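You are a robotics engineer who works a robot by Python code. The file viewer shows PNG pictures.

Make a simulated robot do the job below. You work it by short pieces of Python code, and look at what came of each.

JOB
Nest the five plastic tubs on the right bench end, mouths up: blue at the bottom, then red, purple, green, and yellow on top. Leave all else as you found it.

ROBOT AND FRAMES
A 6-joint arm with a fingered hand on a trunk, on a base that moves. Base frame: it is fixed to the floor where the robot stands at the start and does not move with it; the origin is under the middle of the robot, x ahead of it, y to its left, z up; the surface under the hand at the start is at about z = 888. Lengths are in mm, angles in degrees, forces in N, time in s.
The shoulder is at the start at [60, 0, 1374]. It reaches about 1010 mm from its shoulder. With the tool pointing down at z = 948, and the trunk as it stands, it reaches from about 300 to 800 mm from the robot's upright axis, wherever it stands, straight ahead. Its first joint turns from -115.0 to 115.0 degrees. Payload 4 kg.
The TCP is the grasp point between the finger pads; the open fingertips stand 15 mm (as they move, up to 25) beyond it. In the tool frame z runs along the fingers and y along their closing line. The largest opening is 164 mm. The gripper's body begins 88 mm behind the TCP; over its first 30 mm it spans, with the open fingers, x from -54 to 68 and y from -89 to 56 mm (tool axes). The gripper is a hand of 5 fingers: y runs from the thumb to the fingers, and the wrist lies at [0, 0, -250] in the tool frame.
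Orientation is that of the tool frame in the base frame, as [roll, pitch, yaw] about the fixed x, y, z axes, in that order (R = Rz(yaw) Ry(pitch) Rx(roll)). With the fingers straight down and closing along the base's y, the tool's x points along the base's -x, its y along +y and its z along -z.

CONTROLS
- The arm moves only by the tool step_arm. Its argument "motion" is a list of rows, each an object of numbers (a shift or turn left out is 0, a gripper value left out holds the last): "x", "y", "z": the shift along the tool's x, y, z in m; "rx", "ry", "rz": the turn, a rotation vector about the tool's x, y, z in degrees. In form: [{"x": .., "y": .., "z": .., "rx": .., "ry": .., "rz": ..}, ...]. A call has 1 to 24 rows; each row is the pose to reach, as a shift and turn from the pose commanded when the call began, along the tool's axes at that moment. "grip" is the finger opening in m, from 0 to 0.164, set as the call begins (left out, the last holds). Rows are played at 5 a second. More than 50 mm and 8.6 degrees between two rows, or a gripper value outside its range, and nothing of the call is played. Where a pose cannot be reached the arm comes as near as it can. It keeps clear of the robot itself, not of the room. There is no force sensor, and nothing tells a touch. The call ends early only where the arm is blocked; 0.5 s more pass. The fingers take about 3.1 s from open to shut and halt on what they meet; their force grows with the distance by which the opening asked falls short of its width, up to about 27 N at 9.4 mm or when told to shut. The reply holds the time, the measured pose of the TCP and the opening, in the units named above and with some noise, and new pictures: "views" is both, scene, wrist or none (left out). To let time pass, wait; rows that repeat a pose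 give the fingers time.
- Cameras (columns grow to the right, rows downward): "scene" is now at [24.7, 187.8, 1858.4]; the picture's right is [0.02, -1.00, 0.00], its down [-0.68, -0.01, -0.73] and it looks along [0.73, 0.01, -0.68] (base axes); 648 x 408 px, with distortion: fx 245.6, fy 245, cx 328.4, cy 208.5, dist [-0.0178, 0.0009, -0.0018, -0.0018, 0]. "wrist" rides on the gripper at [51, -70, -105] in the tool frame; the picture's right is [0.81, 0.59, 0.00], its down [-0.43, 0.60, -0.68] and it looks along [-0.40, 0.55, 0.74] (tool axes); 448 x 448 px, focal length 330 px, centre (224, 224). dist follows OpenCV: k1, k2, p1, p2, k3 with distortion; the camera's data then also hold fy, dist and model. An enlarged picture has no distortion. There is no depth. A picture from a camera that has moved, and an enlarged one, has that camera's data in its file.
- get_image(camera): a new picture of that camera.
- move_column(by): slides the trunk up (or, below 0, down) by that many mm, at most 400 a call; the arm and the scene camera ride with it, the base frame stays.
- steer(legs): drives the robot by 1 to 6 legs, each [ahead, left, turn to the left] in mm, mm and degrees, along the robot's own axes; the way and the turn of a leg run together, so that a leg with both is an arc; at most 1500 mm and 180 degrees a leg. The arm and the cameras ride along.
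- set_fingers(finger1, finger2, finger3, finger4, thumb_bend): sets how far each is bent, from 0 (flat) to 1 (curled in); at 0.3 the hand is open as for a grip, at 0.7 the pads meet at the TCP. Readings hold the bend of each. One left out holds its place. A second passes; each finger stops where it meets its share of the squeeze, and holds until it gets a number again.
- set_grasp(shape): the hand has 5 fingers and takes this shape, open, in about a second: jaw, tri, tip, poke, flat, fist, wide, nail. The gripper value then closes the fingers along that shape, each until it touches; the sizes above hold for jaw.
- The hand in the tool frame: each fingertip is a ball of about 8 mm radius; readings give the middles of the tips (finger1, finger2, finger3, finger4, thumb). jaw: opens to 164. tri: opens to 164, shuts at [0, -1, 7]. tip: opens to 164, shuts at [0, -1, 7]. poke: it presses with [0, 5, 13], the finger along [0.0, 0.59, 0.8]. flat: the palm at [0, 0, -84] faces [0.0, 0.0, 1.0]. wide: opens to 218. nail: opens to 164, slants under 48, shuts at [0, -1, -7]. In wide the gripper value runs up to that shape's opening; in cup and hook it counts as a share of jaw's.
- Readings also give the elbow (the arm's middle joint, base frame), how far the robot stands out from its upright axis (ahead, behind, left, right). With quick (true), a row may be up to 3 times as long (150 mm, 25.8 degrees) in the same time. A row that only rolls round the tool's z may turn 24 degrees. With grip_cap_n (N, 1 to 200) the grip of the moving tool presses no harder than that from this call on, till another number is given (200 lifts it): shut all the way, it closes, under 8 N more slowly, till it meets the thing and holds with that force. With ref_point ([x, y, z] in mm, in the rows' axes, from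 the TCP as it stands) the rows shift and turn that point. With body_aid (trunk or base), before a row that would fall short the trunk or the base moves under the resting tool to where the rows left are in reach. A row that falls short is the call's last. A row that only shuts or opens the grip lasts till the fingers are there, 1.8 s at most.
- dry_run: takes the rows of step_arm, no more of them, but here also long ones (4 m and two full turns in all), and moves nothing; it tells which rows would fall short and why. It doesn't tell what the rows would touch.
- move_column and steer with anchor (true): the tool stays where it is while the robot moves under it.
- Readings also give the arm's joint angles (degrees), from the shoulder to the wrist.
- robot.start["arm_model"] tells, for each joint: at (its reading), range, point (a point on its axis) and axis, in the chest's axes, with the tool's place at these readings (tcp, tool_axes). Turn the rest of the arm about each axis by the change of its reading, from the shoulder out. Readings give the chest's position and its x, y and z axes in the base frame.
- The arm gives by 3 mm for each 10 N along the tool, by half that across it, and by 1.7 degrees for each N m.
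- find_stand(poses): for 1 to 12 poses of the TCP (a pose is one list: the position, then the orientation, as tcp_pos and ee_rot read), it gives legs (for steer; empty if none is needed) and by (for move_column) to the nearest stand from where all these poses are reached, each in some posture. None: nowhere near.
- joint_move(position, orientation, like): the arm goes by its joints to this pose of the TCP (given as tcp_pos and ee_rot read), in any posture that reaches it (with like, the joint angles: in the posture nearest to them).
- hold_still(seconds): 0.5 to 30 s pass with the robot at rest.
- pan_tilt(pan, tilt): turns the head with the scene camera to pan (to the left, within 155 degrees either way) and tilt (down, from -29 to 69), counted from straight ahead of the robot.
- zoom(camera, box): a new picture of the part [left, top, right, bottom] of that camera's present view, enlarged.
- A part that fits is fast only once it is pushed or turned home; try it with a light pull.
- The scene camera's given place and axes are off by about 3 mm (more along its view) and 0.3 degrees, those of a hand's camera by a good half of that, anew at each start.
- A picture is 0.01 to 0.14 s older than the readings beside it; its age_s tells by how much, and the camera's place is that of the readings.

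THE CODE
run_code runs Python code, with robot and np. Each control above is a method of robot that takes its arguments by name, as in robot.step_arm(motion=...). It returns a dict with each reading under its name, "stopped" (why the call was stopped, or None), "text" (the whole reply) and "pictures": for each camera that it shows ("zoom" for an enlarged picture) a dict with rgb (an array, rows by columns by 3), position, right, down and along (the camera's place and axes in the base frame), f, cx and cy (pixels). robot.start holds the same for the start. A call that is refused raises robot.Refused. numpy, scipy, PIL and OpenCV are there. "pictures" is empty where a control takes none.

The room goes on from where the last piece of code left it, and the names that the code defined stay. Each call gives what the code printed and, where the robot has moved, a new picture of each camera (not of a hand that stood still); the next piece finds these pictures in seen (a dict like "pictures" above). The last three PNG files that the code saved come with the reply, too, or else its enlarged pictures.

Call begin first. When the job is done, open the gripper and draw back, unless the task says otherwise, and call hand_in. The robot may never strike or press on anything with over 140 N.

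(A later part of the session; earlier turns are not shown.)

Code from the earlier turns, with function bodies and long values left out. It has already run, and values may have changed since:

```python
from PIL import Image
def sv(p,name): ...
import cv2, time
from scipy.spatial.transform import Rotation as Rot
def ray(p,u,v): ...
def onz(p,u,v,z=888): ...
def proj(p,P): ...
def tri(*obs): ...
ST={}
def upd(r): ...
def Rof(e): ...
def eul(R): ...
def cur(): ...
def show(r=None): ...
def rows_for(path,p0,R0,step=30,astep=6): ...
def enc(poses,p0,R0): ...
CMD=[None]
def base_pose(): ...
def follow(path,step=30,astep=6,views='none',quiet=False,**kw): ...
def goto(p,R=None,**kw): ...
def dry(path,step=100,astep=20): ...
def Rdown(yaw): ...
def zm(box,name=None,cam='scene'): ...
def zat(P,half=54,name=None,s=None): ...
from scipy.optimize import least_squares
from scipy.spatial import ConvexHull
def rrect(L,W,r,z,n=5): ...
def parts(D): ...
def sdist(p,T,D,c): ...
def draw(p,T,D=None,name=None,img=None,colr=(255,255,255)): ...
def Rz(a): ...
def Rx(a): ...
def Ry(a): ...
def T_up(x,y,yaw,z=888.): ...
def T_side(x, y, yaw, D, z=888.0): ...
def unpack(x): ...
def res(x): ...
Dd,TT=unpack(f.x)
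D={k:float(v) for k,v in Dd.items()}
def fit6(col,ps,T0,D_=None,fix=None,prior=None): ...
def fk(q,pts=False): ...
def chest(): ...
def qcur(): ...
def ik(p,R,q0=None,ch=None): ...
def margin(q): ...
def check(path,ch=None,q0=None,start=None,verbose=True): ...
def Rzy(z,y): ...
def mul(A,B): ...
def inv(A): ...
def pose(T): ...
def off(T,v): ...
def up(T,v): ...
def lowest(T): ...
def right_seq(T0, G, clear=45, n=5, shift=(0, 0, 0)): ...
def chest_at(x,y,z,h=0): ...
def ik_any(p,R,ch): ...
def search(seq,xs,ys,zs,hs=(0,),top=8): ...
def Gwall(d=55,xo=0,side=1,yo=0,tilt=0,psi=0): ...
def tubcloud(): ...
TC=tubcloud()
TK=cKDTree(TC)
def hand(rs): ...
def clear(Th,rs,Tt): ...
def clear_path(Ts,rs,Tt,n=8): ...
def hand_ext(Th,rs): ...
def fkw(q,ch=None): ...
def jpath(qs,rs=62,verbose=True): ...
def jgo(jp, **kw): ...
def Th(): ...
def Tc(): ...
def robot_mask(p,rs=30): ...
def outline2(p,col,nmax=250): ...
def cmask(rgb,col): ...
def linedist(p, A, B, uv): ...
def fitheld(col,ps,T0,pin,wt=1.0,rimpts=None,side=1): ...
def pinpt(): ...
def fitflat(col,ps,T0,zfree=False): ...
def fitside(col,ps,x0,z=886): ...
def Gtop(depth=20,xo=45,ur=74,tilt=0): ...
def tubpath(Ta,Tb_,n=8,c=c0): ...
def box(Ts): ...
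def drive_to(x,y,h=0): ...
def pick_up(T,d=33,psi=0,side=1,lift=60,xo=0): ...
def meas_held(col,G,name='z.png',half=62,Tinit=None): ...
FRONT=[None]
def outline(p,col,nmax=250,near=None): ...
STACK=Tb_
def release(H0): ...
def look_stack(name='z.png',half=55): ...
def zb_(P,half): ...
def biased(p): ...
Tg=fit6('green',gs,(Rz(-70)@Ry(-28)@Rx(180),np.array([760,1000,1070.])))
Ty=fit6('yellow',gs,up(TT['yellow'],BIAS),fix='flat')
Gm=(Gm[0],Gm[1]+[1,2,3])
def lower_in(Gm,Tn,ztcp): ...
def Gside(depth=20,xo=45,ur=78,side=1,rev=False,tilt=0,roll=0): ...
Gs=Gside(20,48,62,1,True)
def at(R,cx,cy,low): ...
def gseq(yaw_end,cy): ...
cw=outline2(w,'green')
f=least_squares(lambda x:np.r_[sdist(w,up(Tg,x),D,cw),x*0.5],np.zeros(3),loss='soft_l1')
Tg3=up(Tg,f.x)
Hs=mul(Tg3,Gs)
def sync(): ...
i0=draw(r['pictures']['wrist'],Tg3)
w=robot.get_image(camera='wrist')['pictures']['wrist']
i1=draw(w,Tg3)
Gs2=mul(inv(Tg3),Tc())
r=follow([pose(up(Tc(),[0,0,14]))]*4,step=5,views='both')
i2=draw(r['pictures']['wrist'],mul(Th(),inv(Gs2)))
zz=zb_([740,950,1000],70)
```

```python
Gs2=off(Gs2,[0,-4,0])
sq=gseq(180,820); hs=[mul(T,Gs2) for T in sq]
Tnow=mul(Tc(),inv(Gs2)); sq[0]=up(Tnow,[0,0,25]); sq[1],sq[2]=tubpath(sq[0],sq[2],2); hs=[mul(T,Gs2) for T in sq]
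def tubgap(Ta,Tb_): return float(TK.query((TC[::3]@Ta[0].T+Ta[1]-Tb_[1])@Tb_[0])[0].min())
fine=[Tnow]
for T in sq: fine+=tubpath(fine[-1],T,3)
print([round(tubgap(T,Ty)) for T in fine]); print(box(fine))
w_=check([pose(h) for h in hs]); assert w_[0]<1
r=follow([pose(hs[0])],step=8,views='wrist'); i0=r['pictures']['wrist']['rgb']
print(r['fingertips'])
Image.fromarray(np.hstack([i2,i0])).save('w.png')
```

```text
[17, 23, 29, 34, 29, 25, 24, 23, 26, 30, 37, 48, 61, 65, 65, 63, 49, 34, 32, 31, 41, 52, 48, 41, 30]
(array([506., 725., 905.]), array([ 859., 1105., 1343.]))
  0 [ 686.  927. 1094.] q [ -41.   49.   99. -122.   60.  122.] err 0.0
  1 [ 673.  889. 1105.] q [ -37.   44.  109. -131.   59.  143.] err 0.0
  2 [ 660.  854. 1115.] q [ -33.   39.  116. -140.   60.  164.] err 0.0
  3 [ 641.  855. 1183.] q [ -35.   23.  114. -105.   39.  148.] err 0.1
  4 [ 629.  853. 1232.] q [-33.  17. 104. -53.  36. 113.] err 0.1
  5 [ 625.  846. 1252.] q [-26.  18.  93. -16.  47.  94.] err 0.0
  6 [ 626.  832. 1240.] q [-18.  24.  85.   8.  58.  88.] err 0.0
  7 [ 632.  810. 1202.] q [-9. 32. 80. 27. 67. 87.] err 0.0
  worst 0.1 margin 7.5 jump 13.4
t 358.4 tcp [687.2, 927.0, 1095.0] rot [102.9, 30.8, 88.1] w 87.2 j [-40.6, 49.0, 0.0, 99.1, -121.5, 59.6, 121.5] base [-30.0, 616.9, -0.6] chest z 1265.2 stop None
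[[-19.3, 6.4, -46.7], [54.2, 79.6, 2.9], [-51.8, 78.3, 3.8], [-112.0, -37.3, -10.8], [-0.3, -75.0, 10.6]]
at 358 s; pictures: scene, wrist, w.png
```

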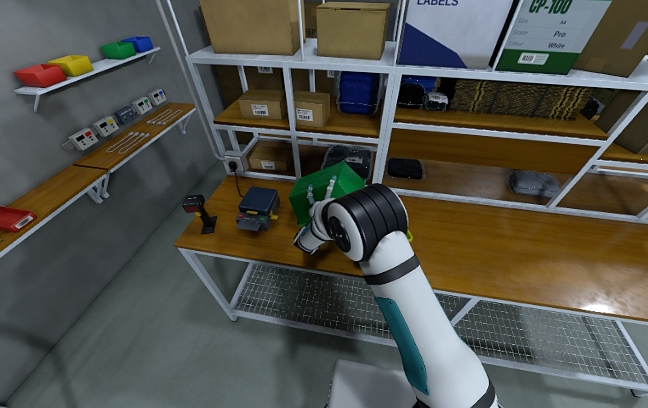

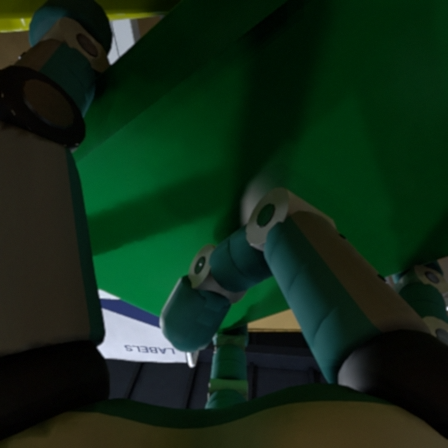

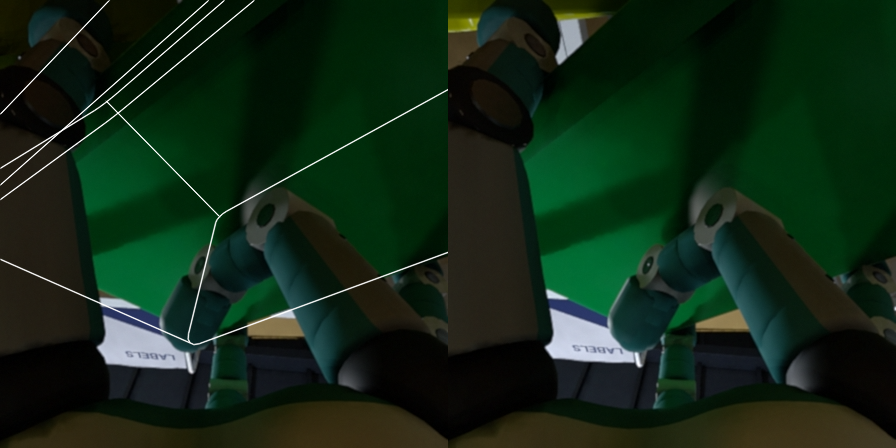

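```python
hs2=[up(h,[0,0,dz]) for h,dz in zip(hs,(0,20,28,15,5,0,0,0))]
print(clear_path(hs2,[40,95,95,117,80],Ty))
w_=check([pose(h) for h in hs2[1:]],verbose=False); print(w_); assert w_[0]<1
r=follow([pose(h) for h in hs2[1:4]],step=12,astep=3,views='wrist'); i0=r['pictures']['wrist']['rgb']; print(r['fingertips']); assert not r.get('bad')
ft=np.array(r['fingertips']); assert ft[4,1]<-68 and ft[1,1]>72
r=follow([pose(h) for h in hs2[4:]],step=14,astep=3.5,views='both'); i1=r['pictures']['wrist']['rgb']; print(r['fingertips'])
Image.fromarray(np.hstack([i0,i1])).save('w.png')
```

```text
{'f1': 86.5, 'f2': 163.4, 'f3': 139.5, 'f4': 93.5, 'th': 20.6, 'palm': 95.2, 'wrist': 118.0, 'cam': 107.0}
(np.float64(0.05763896404283544), np.float64(9.768882110335511), np.float64(12.867606764010446), array([-8.65, 31.74, 80.41, 27.48, 66.66, 87.13]))
t 363.1 tcp [642.1, 855.3, 1199.8] rot [119.0, -13.6, 73.3] w 86.8 j [-35.4, 21.6, 0.0, 113.7, -101.1, 38.5, 144.0] base [-30.0, 616.9, -0.6] chest z 1265.1 stop None
[[-19.3, 6.4, -46.7], [54.2, 79.6, 2.9], [-51.8, 78.3, 3.8], [-112.0, -37.3, -10.8], [-0.3, -75.0, 10.6]]
t 370.9 tcp [633.1, 809.9, 1203.0] rot [-154.8, 0.1, -0.2] w 86.4 j [-8.9, 31.4, 0.0, 80.7, 27.3, 66.6, 87.6] base [-30.0, 616.9, -0.6] chest z 1265.5 stop None
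[[-19.3, 6.4, -46.7], [52.1, 80.1, 2.9], [-51.1, 80.1, 4.3], [-112.0, -37.3, -10.8], [0.8, -74.0, 12.2]]
at 371 s; pictures: scene, wrist, w.png
```

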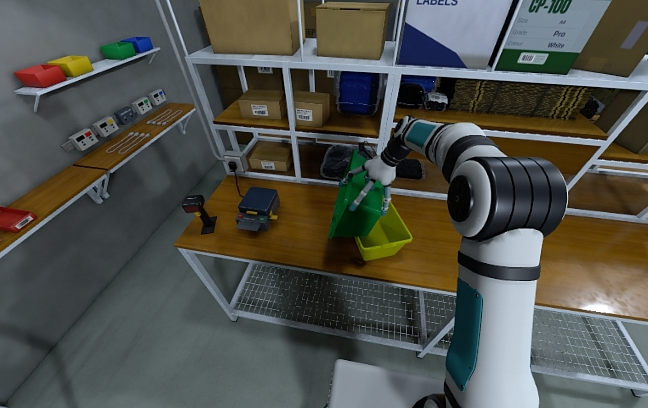

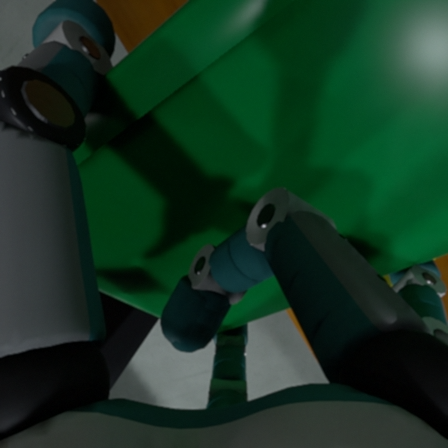

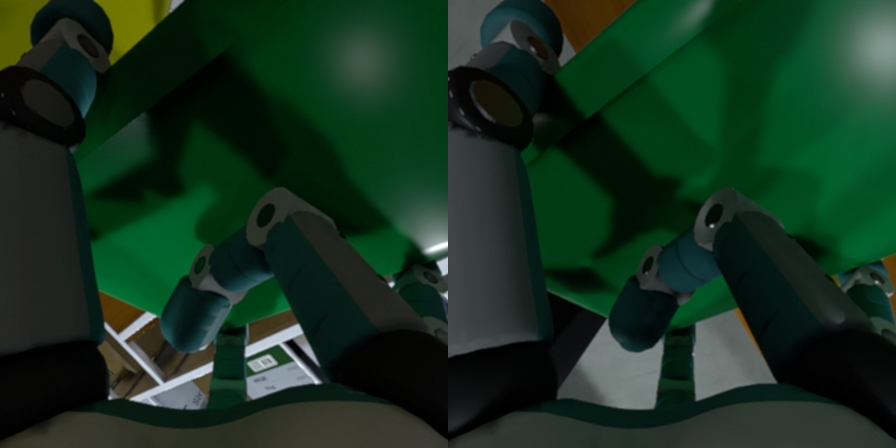

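```python
r=drive_to(0,-120)
Te=mul(Th(),inv(Gs2)); print(Te[1],eul(Te[0]))
Tdn=T_side(670,30,183,D,887)
path=[pose(mul(up(Tdn,[0,0,30]),Gs2))]; w_=check(path+[pose(mul(Tdn,Gs2))]); assert w_[0]<1
r=follow(path,step=14,astep=2,views='both'); print(r['fingertips'])
Te=mul(Th(),inv(Gs2)); zz=zb_(Te[1]+[0,50,30],70); zz['rm']=robot_mask(zz,[40,95,95,117,80]); FRONT[0]='green'
cg=outline2(zz,'green'); pin=Th()[1]
def mk(x):
    R=Rot.from_rotvec(np.radians(x[3:])).as_matrix(); return (R@Te[0],pin+R@(Te[1]-pin)+x[:3])
f=least_squares(lambda x:np.r_[sdist(zz,mk(x),D,cg),np.repeat(x[:3]*0.4,8)],np.zeros(6),loss='cauchy',f_scale=2); Tn=mk(f.x); print(f.x,lowest(Tn),eul(Tn[0]),eul(Tdn[0]),np.median(np.abs(f.fun)))
Image.fromarray(np.hstack([draw(zz,Te),draw(zz,Tn)])).save('z.png')
```

```text
t 375.1 tcp [659.4, 78.0, 1203.4] rot [-155.0, 0.1, -0.1] w 86.4 j [-9.0, 31.4, 0.0, 80.7, 27.3, 66.5, 87.7] base [-2.6, -116.7, -0.7] chest z 1265.0 stop None
[ 707.17   29.33 1120.34] [ 75.65  -0.1  179.9 ]
  0 [ 620.   76. 1069.] q [-9. 36. 94. 33. 52. 75.] err 0.0
  1 [ 620.   76. 1039.] q [-9. 39. 94. 34. 49. 72.] err 0.0
  worst 0.0 margin 18.3 jump 3.9
t 377.7 tcp [619.9, 74.8, 1068.4] rot [-155.0, -0.3, 3.0] w 86.4 j [-9.3, 35.9, 0.0, 94.5, 32.6, 51.6, 74.5] base [-2.6, -116.8, -0.7] chest z 1265.1 stop None
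[[-19.3, 6.4, -46.7], [52.1, 80.1, 2.9], [-51.1, 80.1, 4.3], [-112.0, -37.3, -10.8], [0.8, -74.0, 12.2]]
[ 3.42 -0.8  -5.26  0.09  0.06 -1.15] 910.8078844874109 [  75.56    0.24 -178.15] [  75.44    0.   -177.  ] 0.5744871725266023
at 378 s; pictures: scene, wrist, z.png
```

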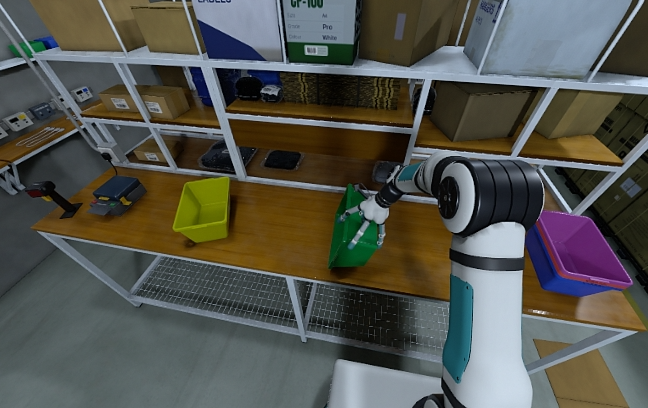

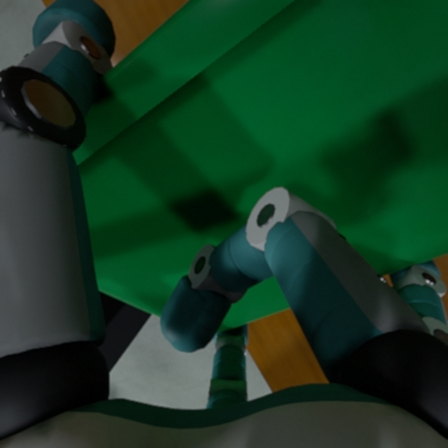

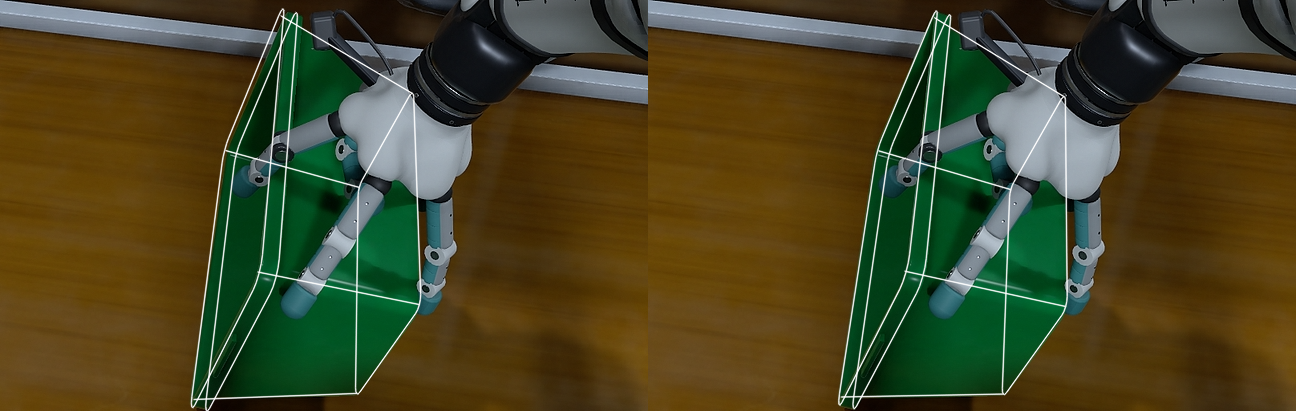

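```python
H2=up(Tc(),[0,0,-27])
r=follow([pose(H2)],step=5)
upd(robot.set_fingers(finger2=0.05,finger3=0.05,thumb_bend=0.05)); r=upd(robot.hold_still(seconds=1)); print(r['bend'])
w_=check([pose(off(H2,[0,0,-140]))]); assert w_[0]<1
r=follow([pose(off(H2,[0,0,-140]))],step=18)
upd(robot.set_fingers(finger1=0.1)); robot.hold_still(seconds=2.5)
r=upd(robot.step_arm(motion=[{}],views='both')); w=r['pictures']['wrist']; w['rm']=robot_mask(w,113)
zz=zb_(Tdn[1]+[0,50,30],70); zz['rm']=robot_mask(zz,113)
Ts,xs=fitside('green',[zz],[670,30,182],887)
Tw,xw=fitside('green',[w],xs,887)
Tw,xw=fitside('green',[w,zz],xs,887); TT['green']=Tw
Image.fromarray(np.hstack([draw(zz,Tw),draw(w,Tw)[:411]])).save('z.png')
```

```text
t 379.2 tcp [622.2, 75.3, 1044.8] rot [-155.2, 0.0, 3.0] w 86.5 j [-9.3, 38.5, 0.0, 94.0, 33.3, 49.9, 73.3] base [-2.6, -116.8, -0.7] chest z 1265.7 stop None
[1.0, 0.07, 0.01, 0.0, 0.0]
  0 [ 623.   16. 1168.] q [-3. 28. 92. 28. 64. 76.] err 0.0
  worst 0.0 margin 17.3 jump 3.9
t 383.4 tcp [623.5, 14.6, 1167.8] rot [-154.8, 0.0, 2.8] w 115.7 j [-3.1, 27.7, 0.0, 91.8, 28.4, 63.7, 76.0] base [-2.6, -116.8, -0.7] chest z 1265.4 stop None
green [674.04  27.11 182.  ] med 0.67 p90 2.28
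green [671.52  27.05 182.8 ] med 0.85 p90 2.20
green [671.25  27.06 182.41] med 0.89 p90 3.55
at 387 s; pictures: scene, wrist, z.png
```

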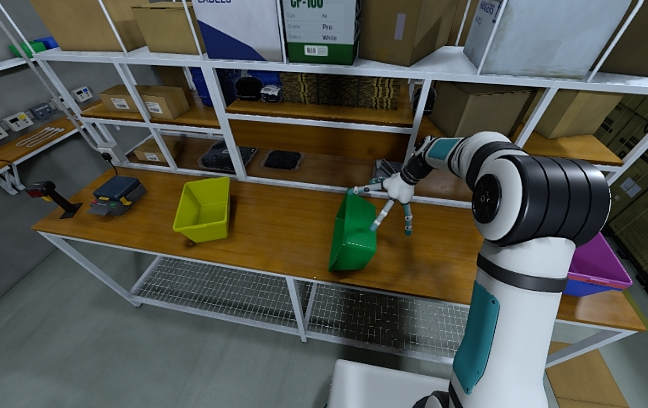

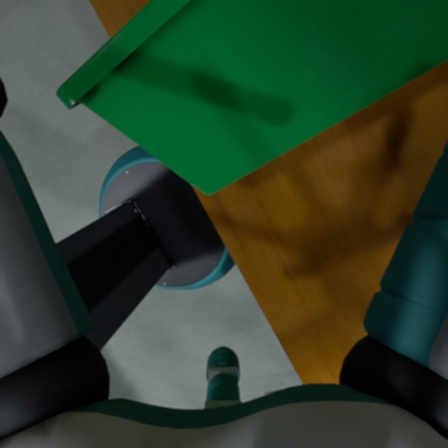

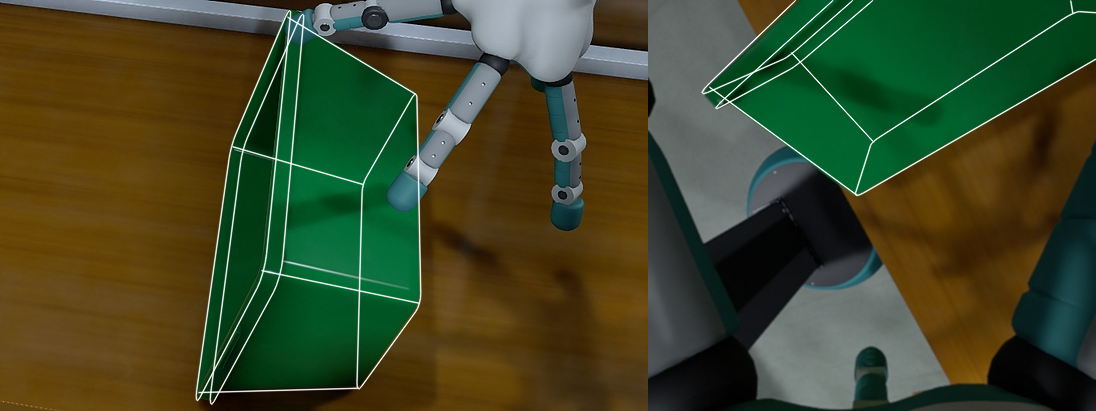

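```python
path=[([570,0,1270],Rdown(180))]; w_=check(path); assert w_[0]<1
r=follow(path,step=35,astep=6)
upd(robot.set_grasp(shape='jaw'))
upd(robot.move_column(by=58)); r=drive_to(58,365)
G=Gwall(52,psi=5); Hg=mul(Tw,G)
pre=up(off(Hg,[0,-9,-115]),[0,0,80])
qp,e=ik(*pose(pre),[-6,40,106,-75,70,145]); print(qp,e)
jp=jpath([qp]); cl={k:min(min(clear(T,62,TT[k]).values()) for T in jp) for k in ('green','yellow')}; print(cl)
assert e<1 and min(cl.values())>40
r=jgo(jp,grip=0.11); assert not r.get('bad')
sync()
r=follow([pose(off(Hg,[0,-9,-115]))],step=25,views='both'); draw(r['pictures']['wrist'],Tw,name='w.png');
```

```text
0 [ 570    0 1270] q [-14.  14.  92.   0.  73. 103.] err 0.0
  worst 0.0 margin 7.5 jump 7.5
t 388.9 tcp [570.9, -0.0, 1270.3] rot [-180.0, -0.3, -0.3] w 121.4 j [-13.4, 14.2, 0.0, 92.2, 0.1, 73.3, 103.0] base [-2.6, -116.8, -0.7] chest z 1265.8 stop None
t 394.1 tcp [625.6, 486.5, 1328.4] rot [-179.8, 0.0, 0.4] w 163.1 j [-13.2, 14.1, 0.0, 92.3, 0.2, 73.4, 102.8] base [53.4, 367.2, 0.0] chest z 1323.2 stop None
[ -6.47  35.48 107.57 -75.36  69.32 142.4 ] 0.001890994777632698
hand box [ 548.  157. 1114.] [ 724.  565. 1609.] 20
{'green': 86.5, 'yellow': 263.3}
t 397.5 tcp [653.9, 198.5, 1184.2] rot [114.9, -2.0, 7.0] w 108.8 j [-6.4, 35.2, 0.0, 107.7, -75.5, 69.5, 142.3] base [53.4, 367.3, 0.0] chest z 1322.9 stop None
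t 400.2 tcp [651.7, 199.6, 1099.5] rot [115.3, -2.3, 7.0] w 108.8 j [-6.4, 45.4, 0.0, 105.9, -78.5, 67.3, 151.3] base [53.4, 367.3, 0.0] chest z 1322.9 stop None
at 400 s; pictures: scene, wrist, w.png
```

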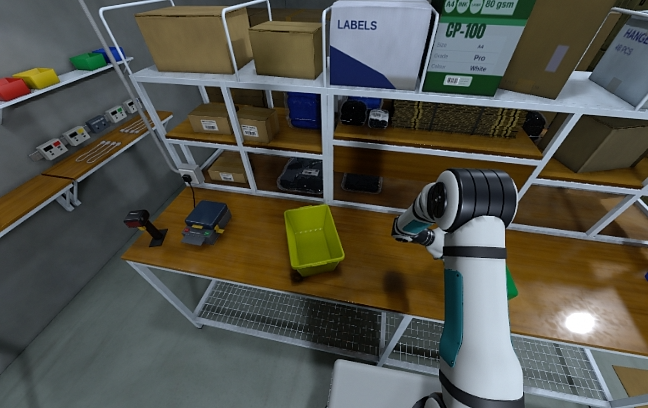

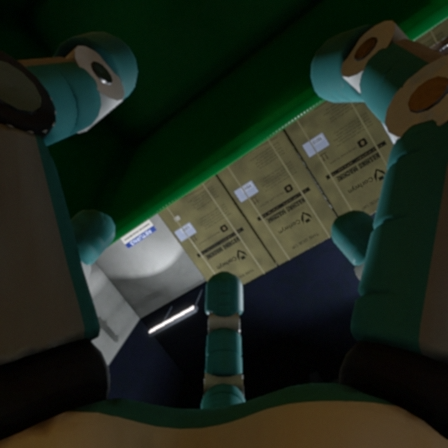

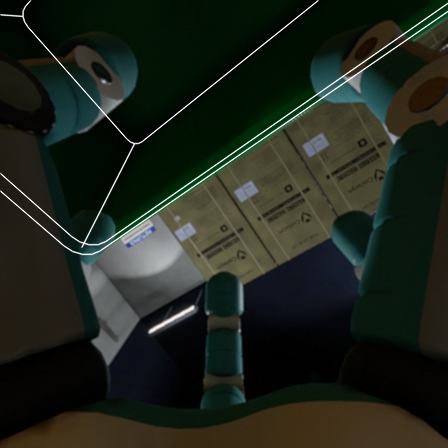

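```python
r=follow([pose(off(Hg,[0,-7,0]))],step=15)
r=follow([pose(off(Hg,[0,-3,0]))]*6,grip=0.05)
r=follow([pose(off(Hg,[0,-1,0]))]*10,grip=0.0,views='both'); i1=draw(r['pictures']['wrist'],Tw); print(r['fingertips'],r['bend'])
RS=right_seq(Tw,G,clear=35,shift=(0,-10,0)); hs=[mul(T,G) for T in RS]; print(box(RS))
w_=check([pose(h) for h in hs]); assert w_[0]<1
r=follow([pose(hs[0])],step=10)
r=follow([pose(h) for h in hs[1:]],step=14,astep=3.2,views='both'); i2=draw(r['pictures']['wrist'],RS[-1]); print(r['fingertips'])
Image.fromarray(np.hstack([i1,i2])).save('w.png')
r=upd(robot.pan_tilt(pan=-20,tilt=50)); Tn,zz=meas_held('green',G,half=70)
```

```text
t 402.3 tcp [668.1, 94.6, 1053.8] rot [115.5, -2.1, 6.8] w 108.8 j [5.2, 52.9, 0.0, 100.3, -89.4, 61.6, 152.7] base [53.4, 367.3, 0.0] chest z 1323.6 stop None
t 403.9 tcp [667.4, 93.9, 1056.7] rot [115.5, -2.1, 6.8] w 49.5 j [5.4, 52.4, 0.0, 100.6, -89.5, 61.5, 152.5] base [53.4, 367.3, 0.0] chest z 1323.6 stop None
t 406.4 tcp [666.8, 93.3, 1058.2] rot [115.6, -2.1, 6.9] w 2.0 j [5.5, 52.0, 0.0, 100.7, -89.5, 61.3, 152.2] base [53.4, 367.3, 0.0] chest z 1323.6 stop None
[[7.2, -0.6, 10.3], [5.7, 9.9, 6.2], [-5.9, 9.6, 5.8], [-8.4, -0.6, 6.8], [0.3, -7.1, 6.1]] [0.69, 0.69, 0.69, 0.7, 0.7]
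(array([512., -37., 921.]), array([ 825.,  209., 1137.]))
  0 [ 668.   91. 1096.] q [  5.  48. 102. -88.  62. 149.] err 0.0
  1 [ 669.   65. 1102.] q [ 12.  41. 102. -77.  47. 134.] err 0.1
  2 [ 670.   39. 1095.] q [ 19.  40.  97. -55.  37. 110.] err 0.2
  3 [ 671.   16. 1077.] q [ 27.  43.  89. -25.  36.  79.] err 0.0
  4 [ 672.   -3. 1048.] q [33. 51. 78. -1. 45. 55.] err 0.1
  5 [ 672.  -16. 1010.] q [39. 63. 62. 13. 59. 42.] err 0.1
  worst 0.3 margin 19.2 jump 16.0
t 407.6 tcp [666.7, 91.2, 1093.4] rot [115.5, -2.1, 6.9] w 2.6 j [5.6, 47.5, 0.0, 102.5, -88.1, 61.4, 149.2] base [53.4, 367.3, 0.0] chest z 1323.6 stop None
t 413.3 tcp [671.6, -16.4, 1007.0] rot [-169.4, -5.0, 1.6] w 2.4 j [38.6, 62.3, 0.0, 62.6, 13.3, 58.8, 42.0] base [53.5, 367.3, 0.0] chest z 1323.1 stop None
[[7.2, -0.6, 10.3], [5.0, 11.4, 6.2], [-5.9, 9.6, 5.8], [-8.5, -0.2, 7.3], [0.3, -7.0, 4.1]]
green t [650.75  52.36 931.64] eul [ 11.54  -6.73 179.07] pinch in tub [-15.52  83.11  54.44] planned [ 0.   88.22 81.23] low 904.5 med 0.52 p90 5.43
at 415 s; pictures: scene, wrist, w.png, z.png
```

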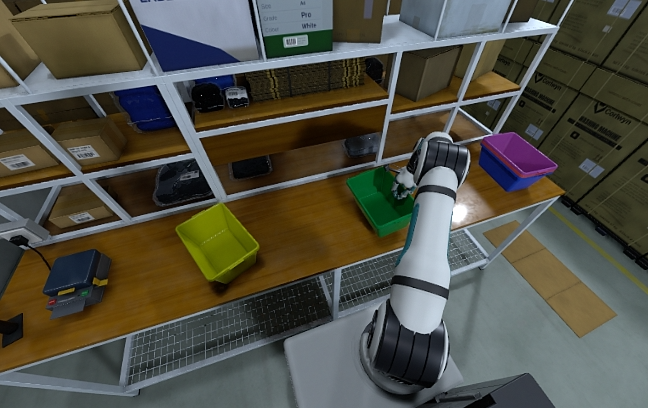

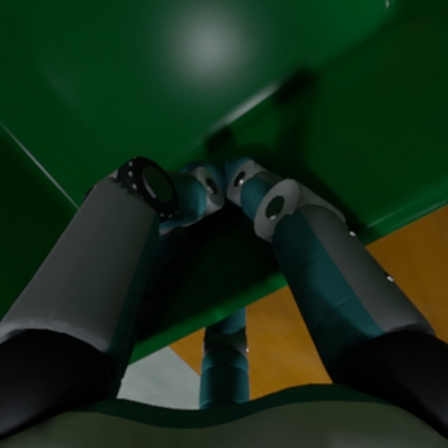

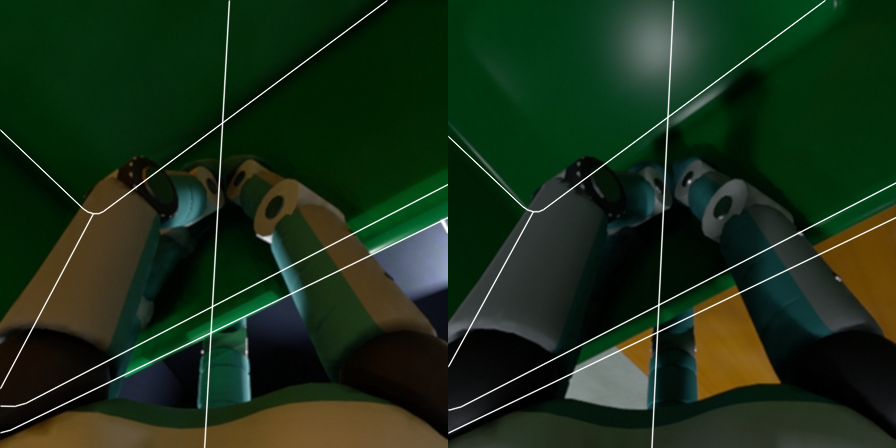

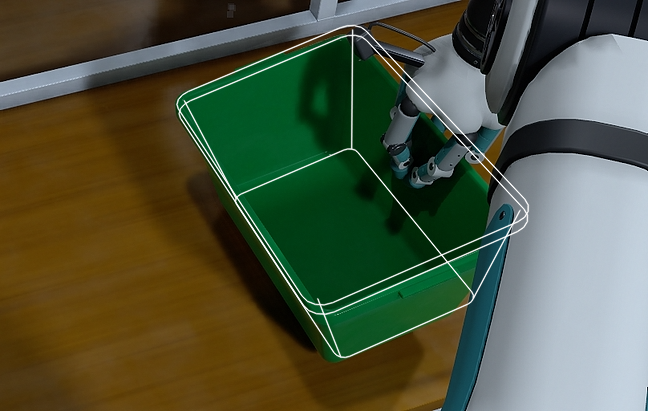

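```python
Tdown=up(RS[-1],[0,0,-32]); H0=mul(Tdown,G)
r=follow([pose(H0)],step=7)
r=follow([pose(H0)]*8,grip=0.11)
r=follow([pose(off(H0,[0,-5,0])),pose(off(H0,[0,-5,-130]))],step=15,views='both'); w=r['pictures']['wrist']
zz=zb_(Tdown[1]+[0,0,60],68)
Tgu=fitflat('green',[zz],T_up(*Tdown[1][:2],eul(Tdown[0])[2],887)); print(Tdown[1])
Image.fromarray(np.hstack([draw(zz,Tgu),draw(w,Tgu)[:411]])).save('z.png')
```

```text
t 416.1 tcp [671.9, -16.0, 978.2] rot [-169.0, -5.4, 1.7] w 2.4 j [38.8, 65.8, 0.0, 60.6, 14.1, 57.4, 41.1] base [53.4, 367.3, 0.0] chest z 1323.6 stop None
t 419.1 tcp [672.3, -14.8, 976.1] rot [-169.2, -5.1, 1.6] w 110.4 j [38.6, 65.6, 0.0, 61.2, 13.8, 57.0, 41.4] base [53.4, 367.3, 0.0] chest z 1323.4 stop None
t 421.6 tcp [661.0, -33.9, 1105.4] rot [-169.2, -5.1, 1.6] w 110.4 j [40.4, 54.4, 0.0, 62.1, 12.4, 67.4, 42.4] base [53.4, 367.3, 0.0] chest z 1323.4 stop None
green t [670.36  64.38 887.  ] yaw -178.5 med 1.32 p90 23.45
[669.01  70.25 889.  ]
at 422 s; pictures: scene, wrist, z.png
```

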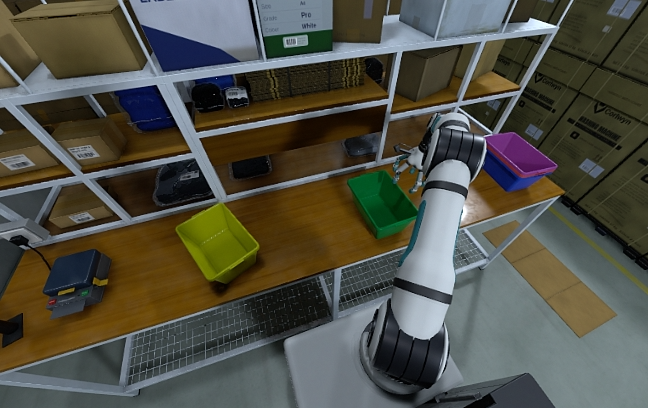

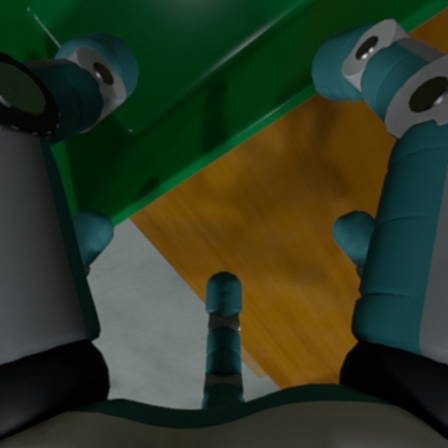

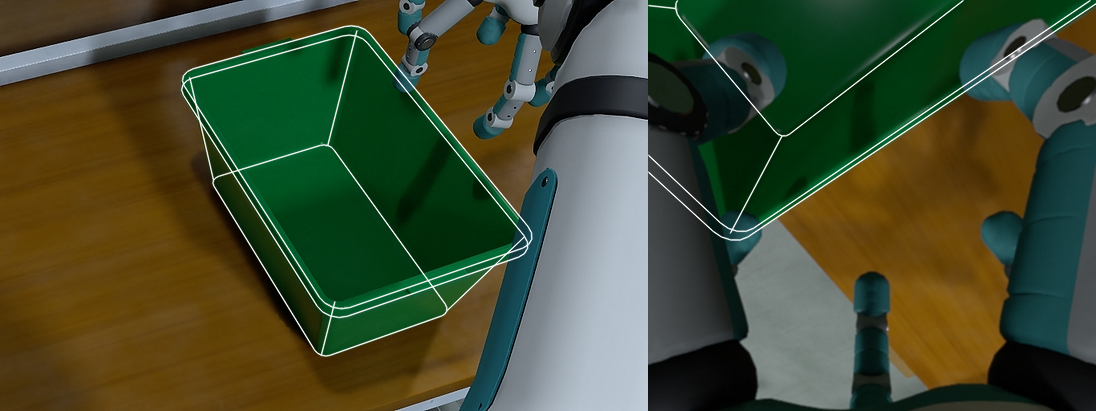

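```python
def cmask(rgb,col):
    h=cv2.cvtColor(cv2.GaussianBlur(rgb,(3,3),0),cv2.COLOR_RGB2HSV).astype(int); H,S,V=h[...,0],h[...,1],h[...,2]
    m={'purple':(H>133)&(H<165)&(S>90)&(V>15),'red':((H<9)|(H>172))&(S>80)&(V>20),'blue':(H>106)&(H<133)&(S>110)&(V>15),
       'green':(H>41)&(H<84)&(S>130)&(V>15),'yellow':(H>25)&(H<41)&(S>150)&(V>30)}[col]
    m=cv2.morphologyEx(m.astype(np.uint8),cv2.MORPH_OPEN,np.ones((3,3),np.uint8))
    m=cv2.morphologyEx(m,cv2.MORPH_CLOSE,np.ones((5,5),np.uint8))
    return m
Tgu=fitflat('green',[zz],Tgu)
Gm_p=Gm
upd(robot.move_column(by=1420-ST['chest position'][2],anchor=True)); sync()
G,r=pick_up(Tgu)
Tn,zz=meas_held('green',G,half=70,Tinit=mul(Th(),inv(Gm_p))); print(mul(Th(),inv(Gm_p))[1],eul(mul(Th(),inv(Gm_p))[0]))
```

```text
green t [670.25  64.58 887.  ] yaw -178.4 med 0.48 p90 4.36
t 431.8 tcp [672.0, -22.9, 995.6] rot [-169.3, 0.2, 1.6] w 1.0 j [37.9, 79.7, 0.0, 45.5, 9.3, 62.0, 45.6] base [53.4, 367.3, 0.0] chest z 1420.0 stop None
[[9.8, -2.7, 7.8], [6.4, 9.7, 5.6], [-5.8, 9.0, 6.6], [-8.4, -2.9, 8.3], [0.1, -5.5, 5.3]]
t 433.5 tcp [671.5, -23.1, 1055.0] rot [-169.3, 0.0, 1.5] w 0.9 j [37.9, 71.5, 0.0, 52.2, 9.1, 63.2, 45.8] base [53.4, 367.3, 0.0] chest z 1420.0 stop None
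[[9.8, -2.7, 7.8], [6.4, 9.7, 5.6], [-5.8, 9.0, 6.6], [-8.4, -2.9, 8.3], [0.1, -5.5, 5.3]]
green t [666.97  50.79 943.67] eul [  8.39  -1.   179.92] pinch in tub [-2.85 89.89 91.83] planned [ 0.   91.74 99.9 ] low 931.4 med 0.90 p90 3.59
[667.35  51.09 940.8 ] [   7.13   -0.35 -178.35]
at 433 s; pictures: scene, wrist, w.png, z.png
```

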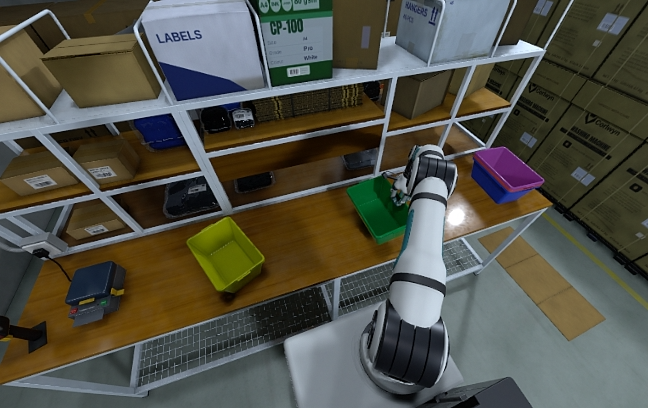

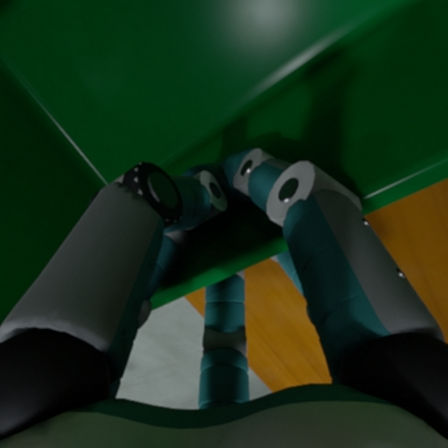

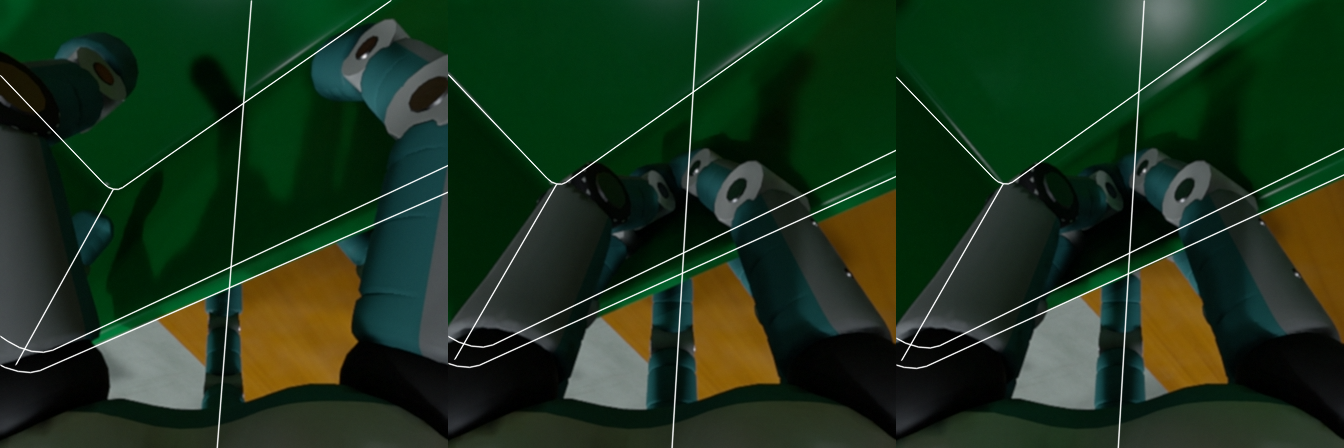

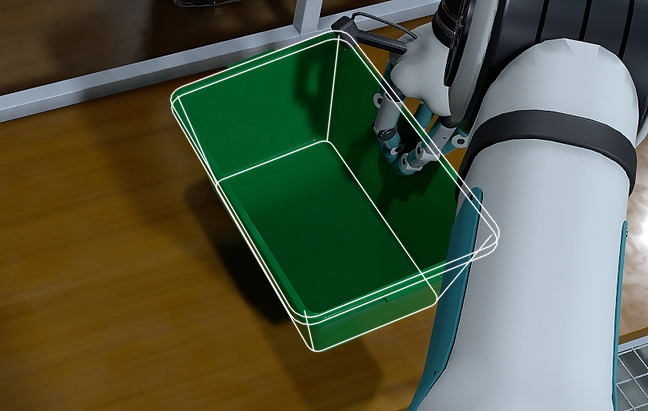

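```python
Gm=Gm_p
Tnow=mul(Tc(),inv(Gm)); bx,by,_=ST['robot x, y, heading']
tp=tubpath(Tnow,T_up(bx+607,by-215,174.2,1095),6); print(box(tp))
path=[pose(mul(T,Gm)) for T in tp]; w_=check(path); assert w_[0]<1
r=follow(path,step=14,astep=3,views='both'); assert not r.get('bad'); print(r['fingertips'])
Tn,zz=meas_held('green',G,half=80,Tinit=mul(Th(),inv(Gm)))
if lowest(Tn)>1075:
    r=drive_to(80,-495)
    r=upd(robot.pan_tilt(pan=-15,tilt=52))
    r=upd(robot.step_arm(motion=[{}],views='both')); print(r['fingertips'])
    Tn,zz=meas_held('green',G,Tinit=mul(Th(),inv(Gm)),half=95)
    draw(zz,up(STACK,[0,0,26]),img=draw(zz,Tn),colr=(255,255,0),name='z.png'); print(mul(Th(),inv(Gm))[1],eul(mul(Th(),inv(Gm))[0]))
```

```text
(array([500., -23., 958.]), array([ 821.,  268., 1228.]))
  0 [ 669.   -9. 1079.] q [37. 68. 56. 10. 63. 47.] err 0.0
  1 [ 666.    6. 1103.] q [37. 63. 61. 12. 64. 48.] err 0.0
  2 [ 663.   20. 1127.] q [37. 59. 65. 13. 64. 49.] err 0.0
  3 [ 660.   35. 1151.] q [36. 55. 69. 14. 65. 50.] err 0.0
  4 [ 656.   50. 1175.] q [36. 52. 72. 16. 65. 51.] err 0.0
  5 [ 653.   65. 1199.] q [35. 48. 75. 17. 66. 52.] err 0.0
  worst 0.0 margin 14.7 jump 4.7
t 437.4 tcp [653.1, 65.4, 1198.9] rot [-161.9, -0.2, -5.9] w 1.1 j [35.5, 47.8, 0.0, 75.3, 17.2, 66.8, 52.3] base [53.4, 367.3, 0.0] chest z 1420.0 stop None
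[[9.8, -2.7, 7.8], [6.4, 9.7, 5.6], [-5.8, 9.0, 6.6], [-8.4, -2.9, 8.3], [0.1, -5.5, 5.3]]
green t [ 659.07  150.07 1101.51] eul [  2.18   0.8  174.07] pinch in tub [-4.09 88.86 86.44] planned [ 0.   91.74 99.9 ] low 1097.3 med 0.55 p90 3.99
t 442.3 tcp [678.7, -803.5, 1199.7] rot [-161.9, -0.2, -5.9] w 1.1 j [35.5, 47.8, 0.0, 75.2, 17.2, 66.9, 52.3] base [80.6, -503.2, -0.2] chest z 1419.3 stop None
[[9.8, -2.7, 7.8], [6.4, 9.7, 5.6], [-5.8, 9.0, 6.6], [-8.4, -2.9, 8.3], [0.1, -5.5, 5.3]]
green t [ 681.79 -718.72 1103.89] eul [  2.02  -1.58 172.6 ] pinch in tub [-5.65 89.23 86.73] planned [ 0.   91.74 99.9 ] low 1098.3 med 0.87 p90 3.28
[ 686.05 -716.42 1097.41] [ -0.27  -0.13 174.29]
at 444 s; pictures: scene, wrist, z.png
```

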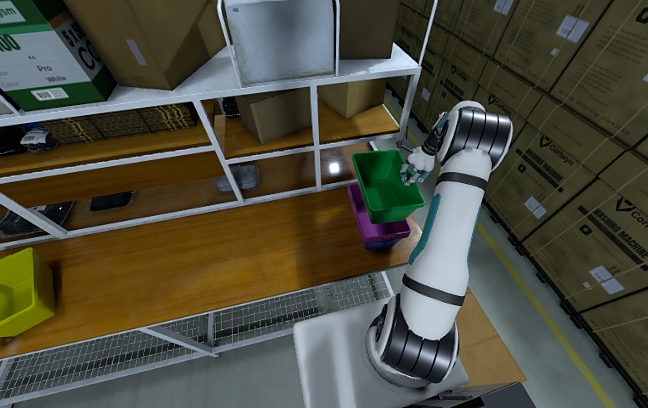

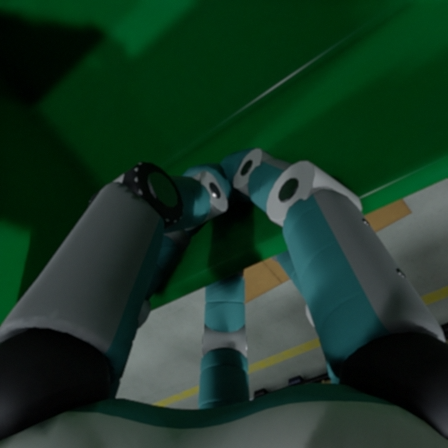

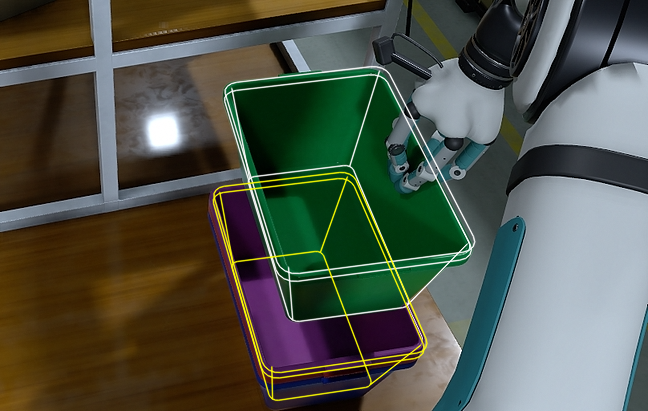

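```python
def rimdist(p,T,c):
    q=proj(p,parts(D)[0][0]@T[0].T+T[1]); e=ConvexHull(q).equations
    return (c@e[:,:2].T+e[:,2]).max(1)+0.5
def fitrim(col,p,T0,occl=None,zfree=False):
    FRONT[0]=col; c=outline2(p,col,400)
    if occl:
        m=cv2.dilate(cmask(p['rgb'],occl),np.ones((9,9),np.uint8)); ci=c.astype(int); c=c[m[ci[:,1],ci[:,0]]==0]
    y0=eul(T0[0])[2]; mk=lambda x:T_up(T0[1][0]+x[0],T0[1][1]+x[1],y0+x[2],T0[1][2]+(x[3] if zfree else 0))
    f=least_squares(lambda x:rimdist(p,mk(x),c),np.zeros(4),loss='cauchy',f_scale=1.5); T=mk(f.x)
    print(col,'rim fit',T[1],'yaw %.1f med %.2f'%(eul(T[0])[2],np.median(np.abs(f.fun)))); return T
Tt=fitrim('purple',zz,up(STACK,[0,0,27]),'green'); print(STACK[1])
STACK=(Tt[0],np.array([Tt[1][0],Tt[1][1],887.]))
lower_in(Gm,Tn,1069)
```

```text
purple rim fit [ 687.94 -713.39  914.  ] yaw 175.0 med 0.45
[ 687.64 -717.35  887.  ]
offset [-2.46 -0.13  0.  ]
  0 [ 683. -801. 1191.] q [35. 49. 74. 17. 66. 52.] err 0.1
  1 [ 683. -801. 1109.] q [35. 57. 73. 18. 60. 50.] err 0.0
  2 [ 683. -801. 1069.] q [35. 61. 72. 19. 57. 49.] err 0.0
  worst 0.1 margin 15.0 jump 4.4
t 446.4 tcp [682.1, -802.5, 1107.3] rot [-162.3, 0.0, -5.5] w 0.9 j [35.0, 56.8, 0.0, 73.5, 18.0, 59.8, 50.0] base [80.7, -503.2, -0.2] chest z 1419.5 stop None
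t 448.1 tcp [683.4, -799.4, 1067.2] rot [-162.3, 0.0, -5.5] w 0.9 j [34.9, 61.2, 0.0, 72.1, 18.6, 57.0, 49.0] base [80.7, -503.2, -0.2] chest z 1419.5 stop None
[[9.8, -2.7, 7.8], [6.4, 9.7, 5.6], [-5.8, 9.0, 6.6], [-8.4, -2.9, 8.3], [0.1, -5.5, 5.3]]
at 448 s; pictures: scene, wrist, z.png
```

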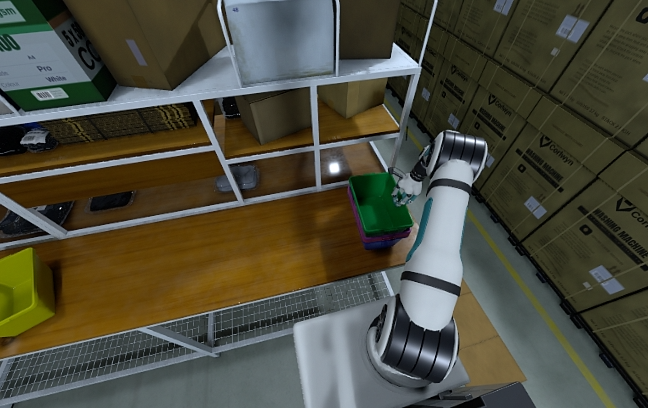

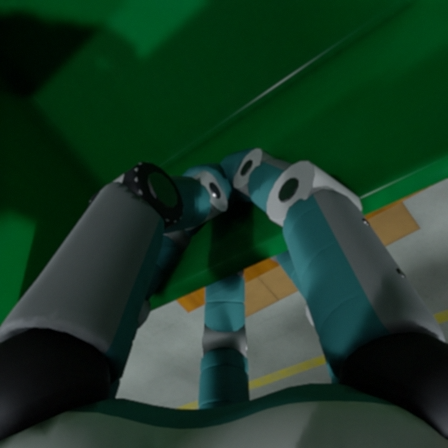

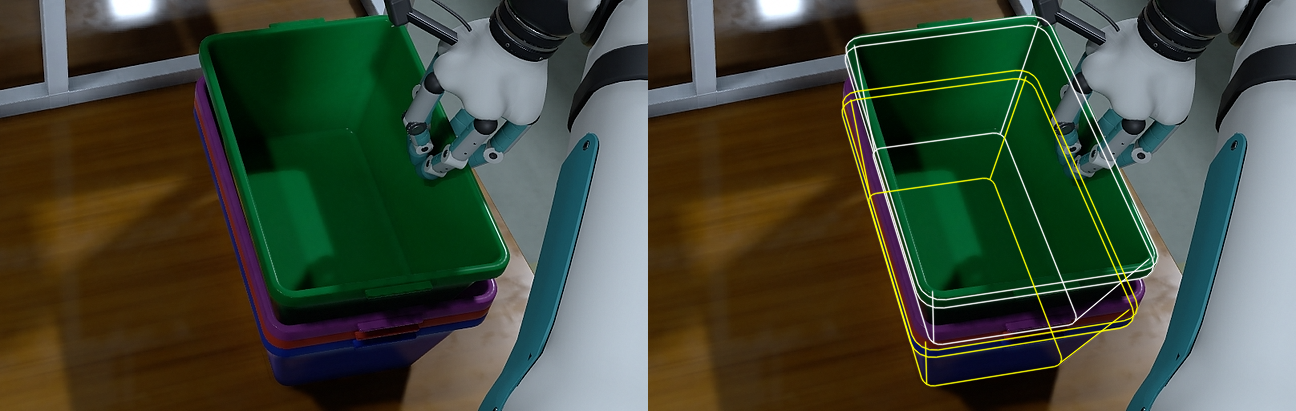

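```python
r=release(Tc())
zz=zb_(STACK[1]+[0,0,100],62); sv(zz,'z.png')
Tt=fitrim('green',zz,up(STACK,[0,0,40])); STACK=(Tt[0],np.array([Tt[1][0],Tt[1][1],887.]))
bx,by,_=ST['robot x, y, heading']
path=[([bx+490,by-290,1280],Rdown(180))]; w_=check(path); assert w_[0]<1
r=follow(path,step=35,astep=6,grip=0.11)
r=drive_to(84,870)
r=upd(robot.pan_tilt(pan=0,tilt=52))
FRONT[0]='yellow'; zy=zb_(Ty[1]+[0,0,60],70); Tyu=fitflat('yellow',[zy],T_up(703,753,203.1,887)); draw(zy,Tyu,name='zy.png')
G=Gwall(33); Hg=mul(Tyu,G); check([pose(up(off(Hg,[0,-8,-85]),[-30,0,90])),pose(Hg)])
```

```text
t 456.2 tcp [678.8, -825.8, 1155.6] rot [-162.1, -0.3, -5.6] w 89.2 j [36.8, 54.0, 0.0, 71.2, 17.0, 65.1, 50.0] base [80.7, -503.2, -0.2] chest z 1420.7 stop None
green rim fit [ 688.49 -710.65  927.  ] yaw 174.5 med 0.44
  0 [ 571. -793. 1280.] q [ 34.  22. 104.  -0.  54.  56.] err 0.0
  worst 0.0 margin 19.4 jump 8.1
t 457.8 tcp [569.9, -791.2, 1276.3] rot [-179.8, 0.1, -0.4] w 109.5 j [33.8, 21.3, 0.0, 104.6, 0.3, 54.3, 56.3] base [80.7, -503.2, -0.2] chest z 1418.1 stop None
t 464.7 tcp [568.7, 552.7, 1278.1] rot [-179.8, 0.1, -0.3] w 109.5 j [33.8, 21.3, 0.0, 104.5, 0.3, 54.4, 56.3] base [79.1, 833.5, 0.2] chest z 1418.4 stop None
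yellow t [703.73 752.7  887.  ] yaw -156.9 med 0.49 p90 1.44
  0 [ 712.  663. 1169.] q [20. 47. 81.  9. 60. 42.] err 0.0
  1 [739. 670. 994.] q [19. 69. 67. 10. 51. 41.] err 0.0
  worst 0.0 margin 21.1 jump 5.5
at 466 s; pictures: scene, wrist, z.png, zy.png
```

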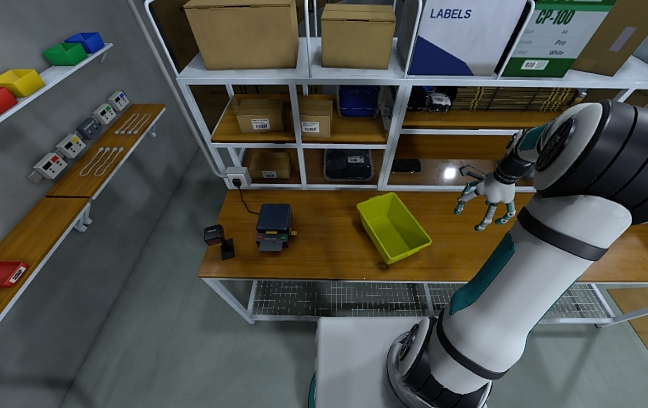

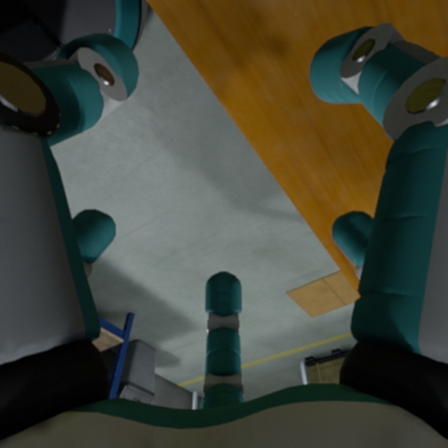

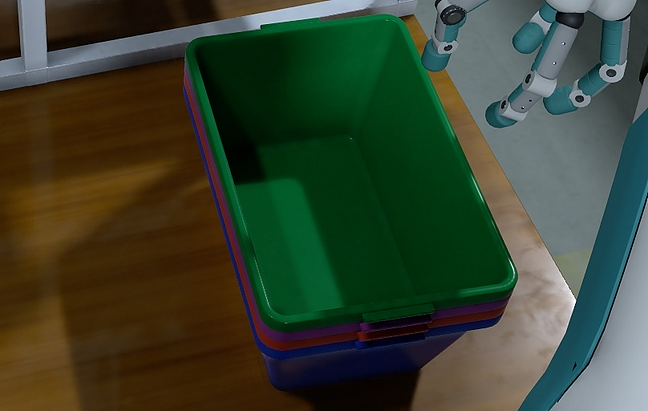

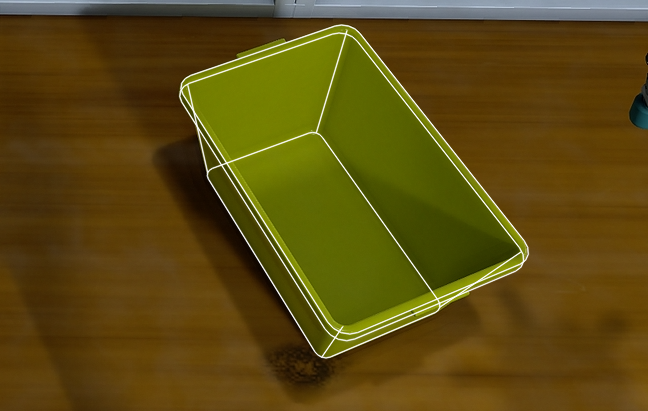

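```python
r=follow([pose(up(off(Hg,[0,-8,-85]),[-30,0,90]))],step=35,astep=6); sync()
G,r=pick_up(Tyu)
Tn,zz=meas_held('yellow',G,half=75,Tinit=mul(Th(),inv(Gm_p))); print(mul(Th(),inv(Gm_p))[1],eul(mul(Th(),inv(Gm_p))[0]))
```

```text
t 468.4 tcp [713.0, 660.9, 1170.0] rot [-169.3, 0.0, 23.0] w 109.5 j [20.4, 46.6, 0.0, 81.0, 9.2, 59.9, 41.6] base [79.1, 833.2, 0.2] chest z 1419.5 stop None
t 477.1 tcp [737.1, 673.3, 994.4] rot [-169.2, -0.1, 23.0] w 4.1 j [18.7, 68.6, 0.0, 68.6, 10.8, 50.4, 40.9] base [79.1, 833.1, 0.2] chest z 1419.4 stop None
[[7.4, -0.4, 9.5], [4.4, 9.7, 5.4], [-6.3, 10.1, 5.1], [-7.2, -2.0, 7.2], [-0.5, -6.3, 5.0]]
t 479.0 tcp [738.3, 674.0, 1054.2] rot [-169.7, -0.1, 23.2] w 3.7 j [18.4, 61.2, 0.0, 72.9, 9.7, 53.0, 41.8] base [79.1, 833.2, 0.2] chest z 1419.4 stop None
[[7.4, -0.4, 9.5], [4.4, 9.7, 5.4], [-6.3, 10.1, 5.1], [-8.0, -2.7, 8.6], [-0.5, -6.3, 5.0]]
yellow t [705.15 741.68 944.69] eul [   7.03   -1.03 -158.45] pinch in tub [-4.19 88.75 92.  ] planned [ 0.   91.74 99.9 ] low 934.1 med 0.34 p90 1.66
[707.52 740.74 939.48] [   7.53   -0.26 -156.65]
at 479 s; pictures: scene, wrist, w.png, z.png
```

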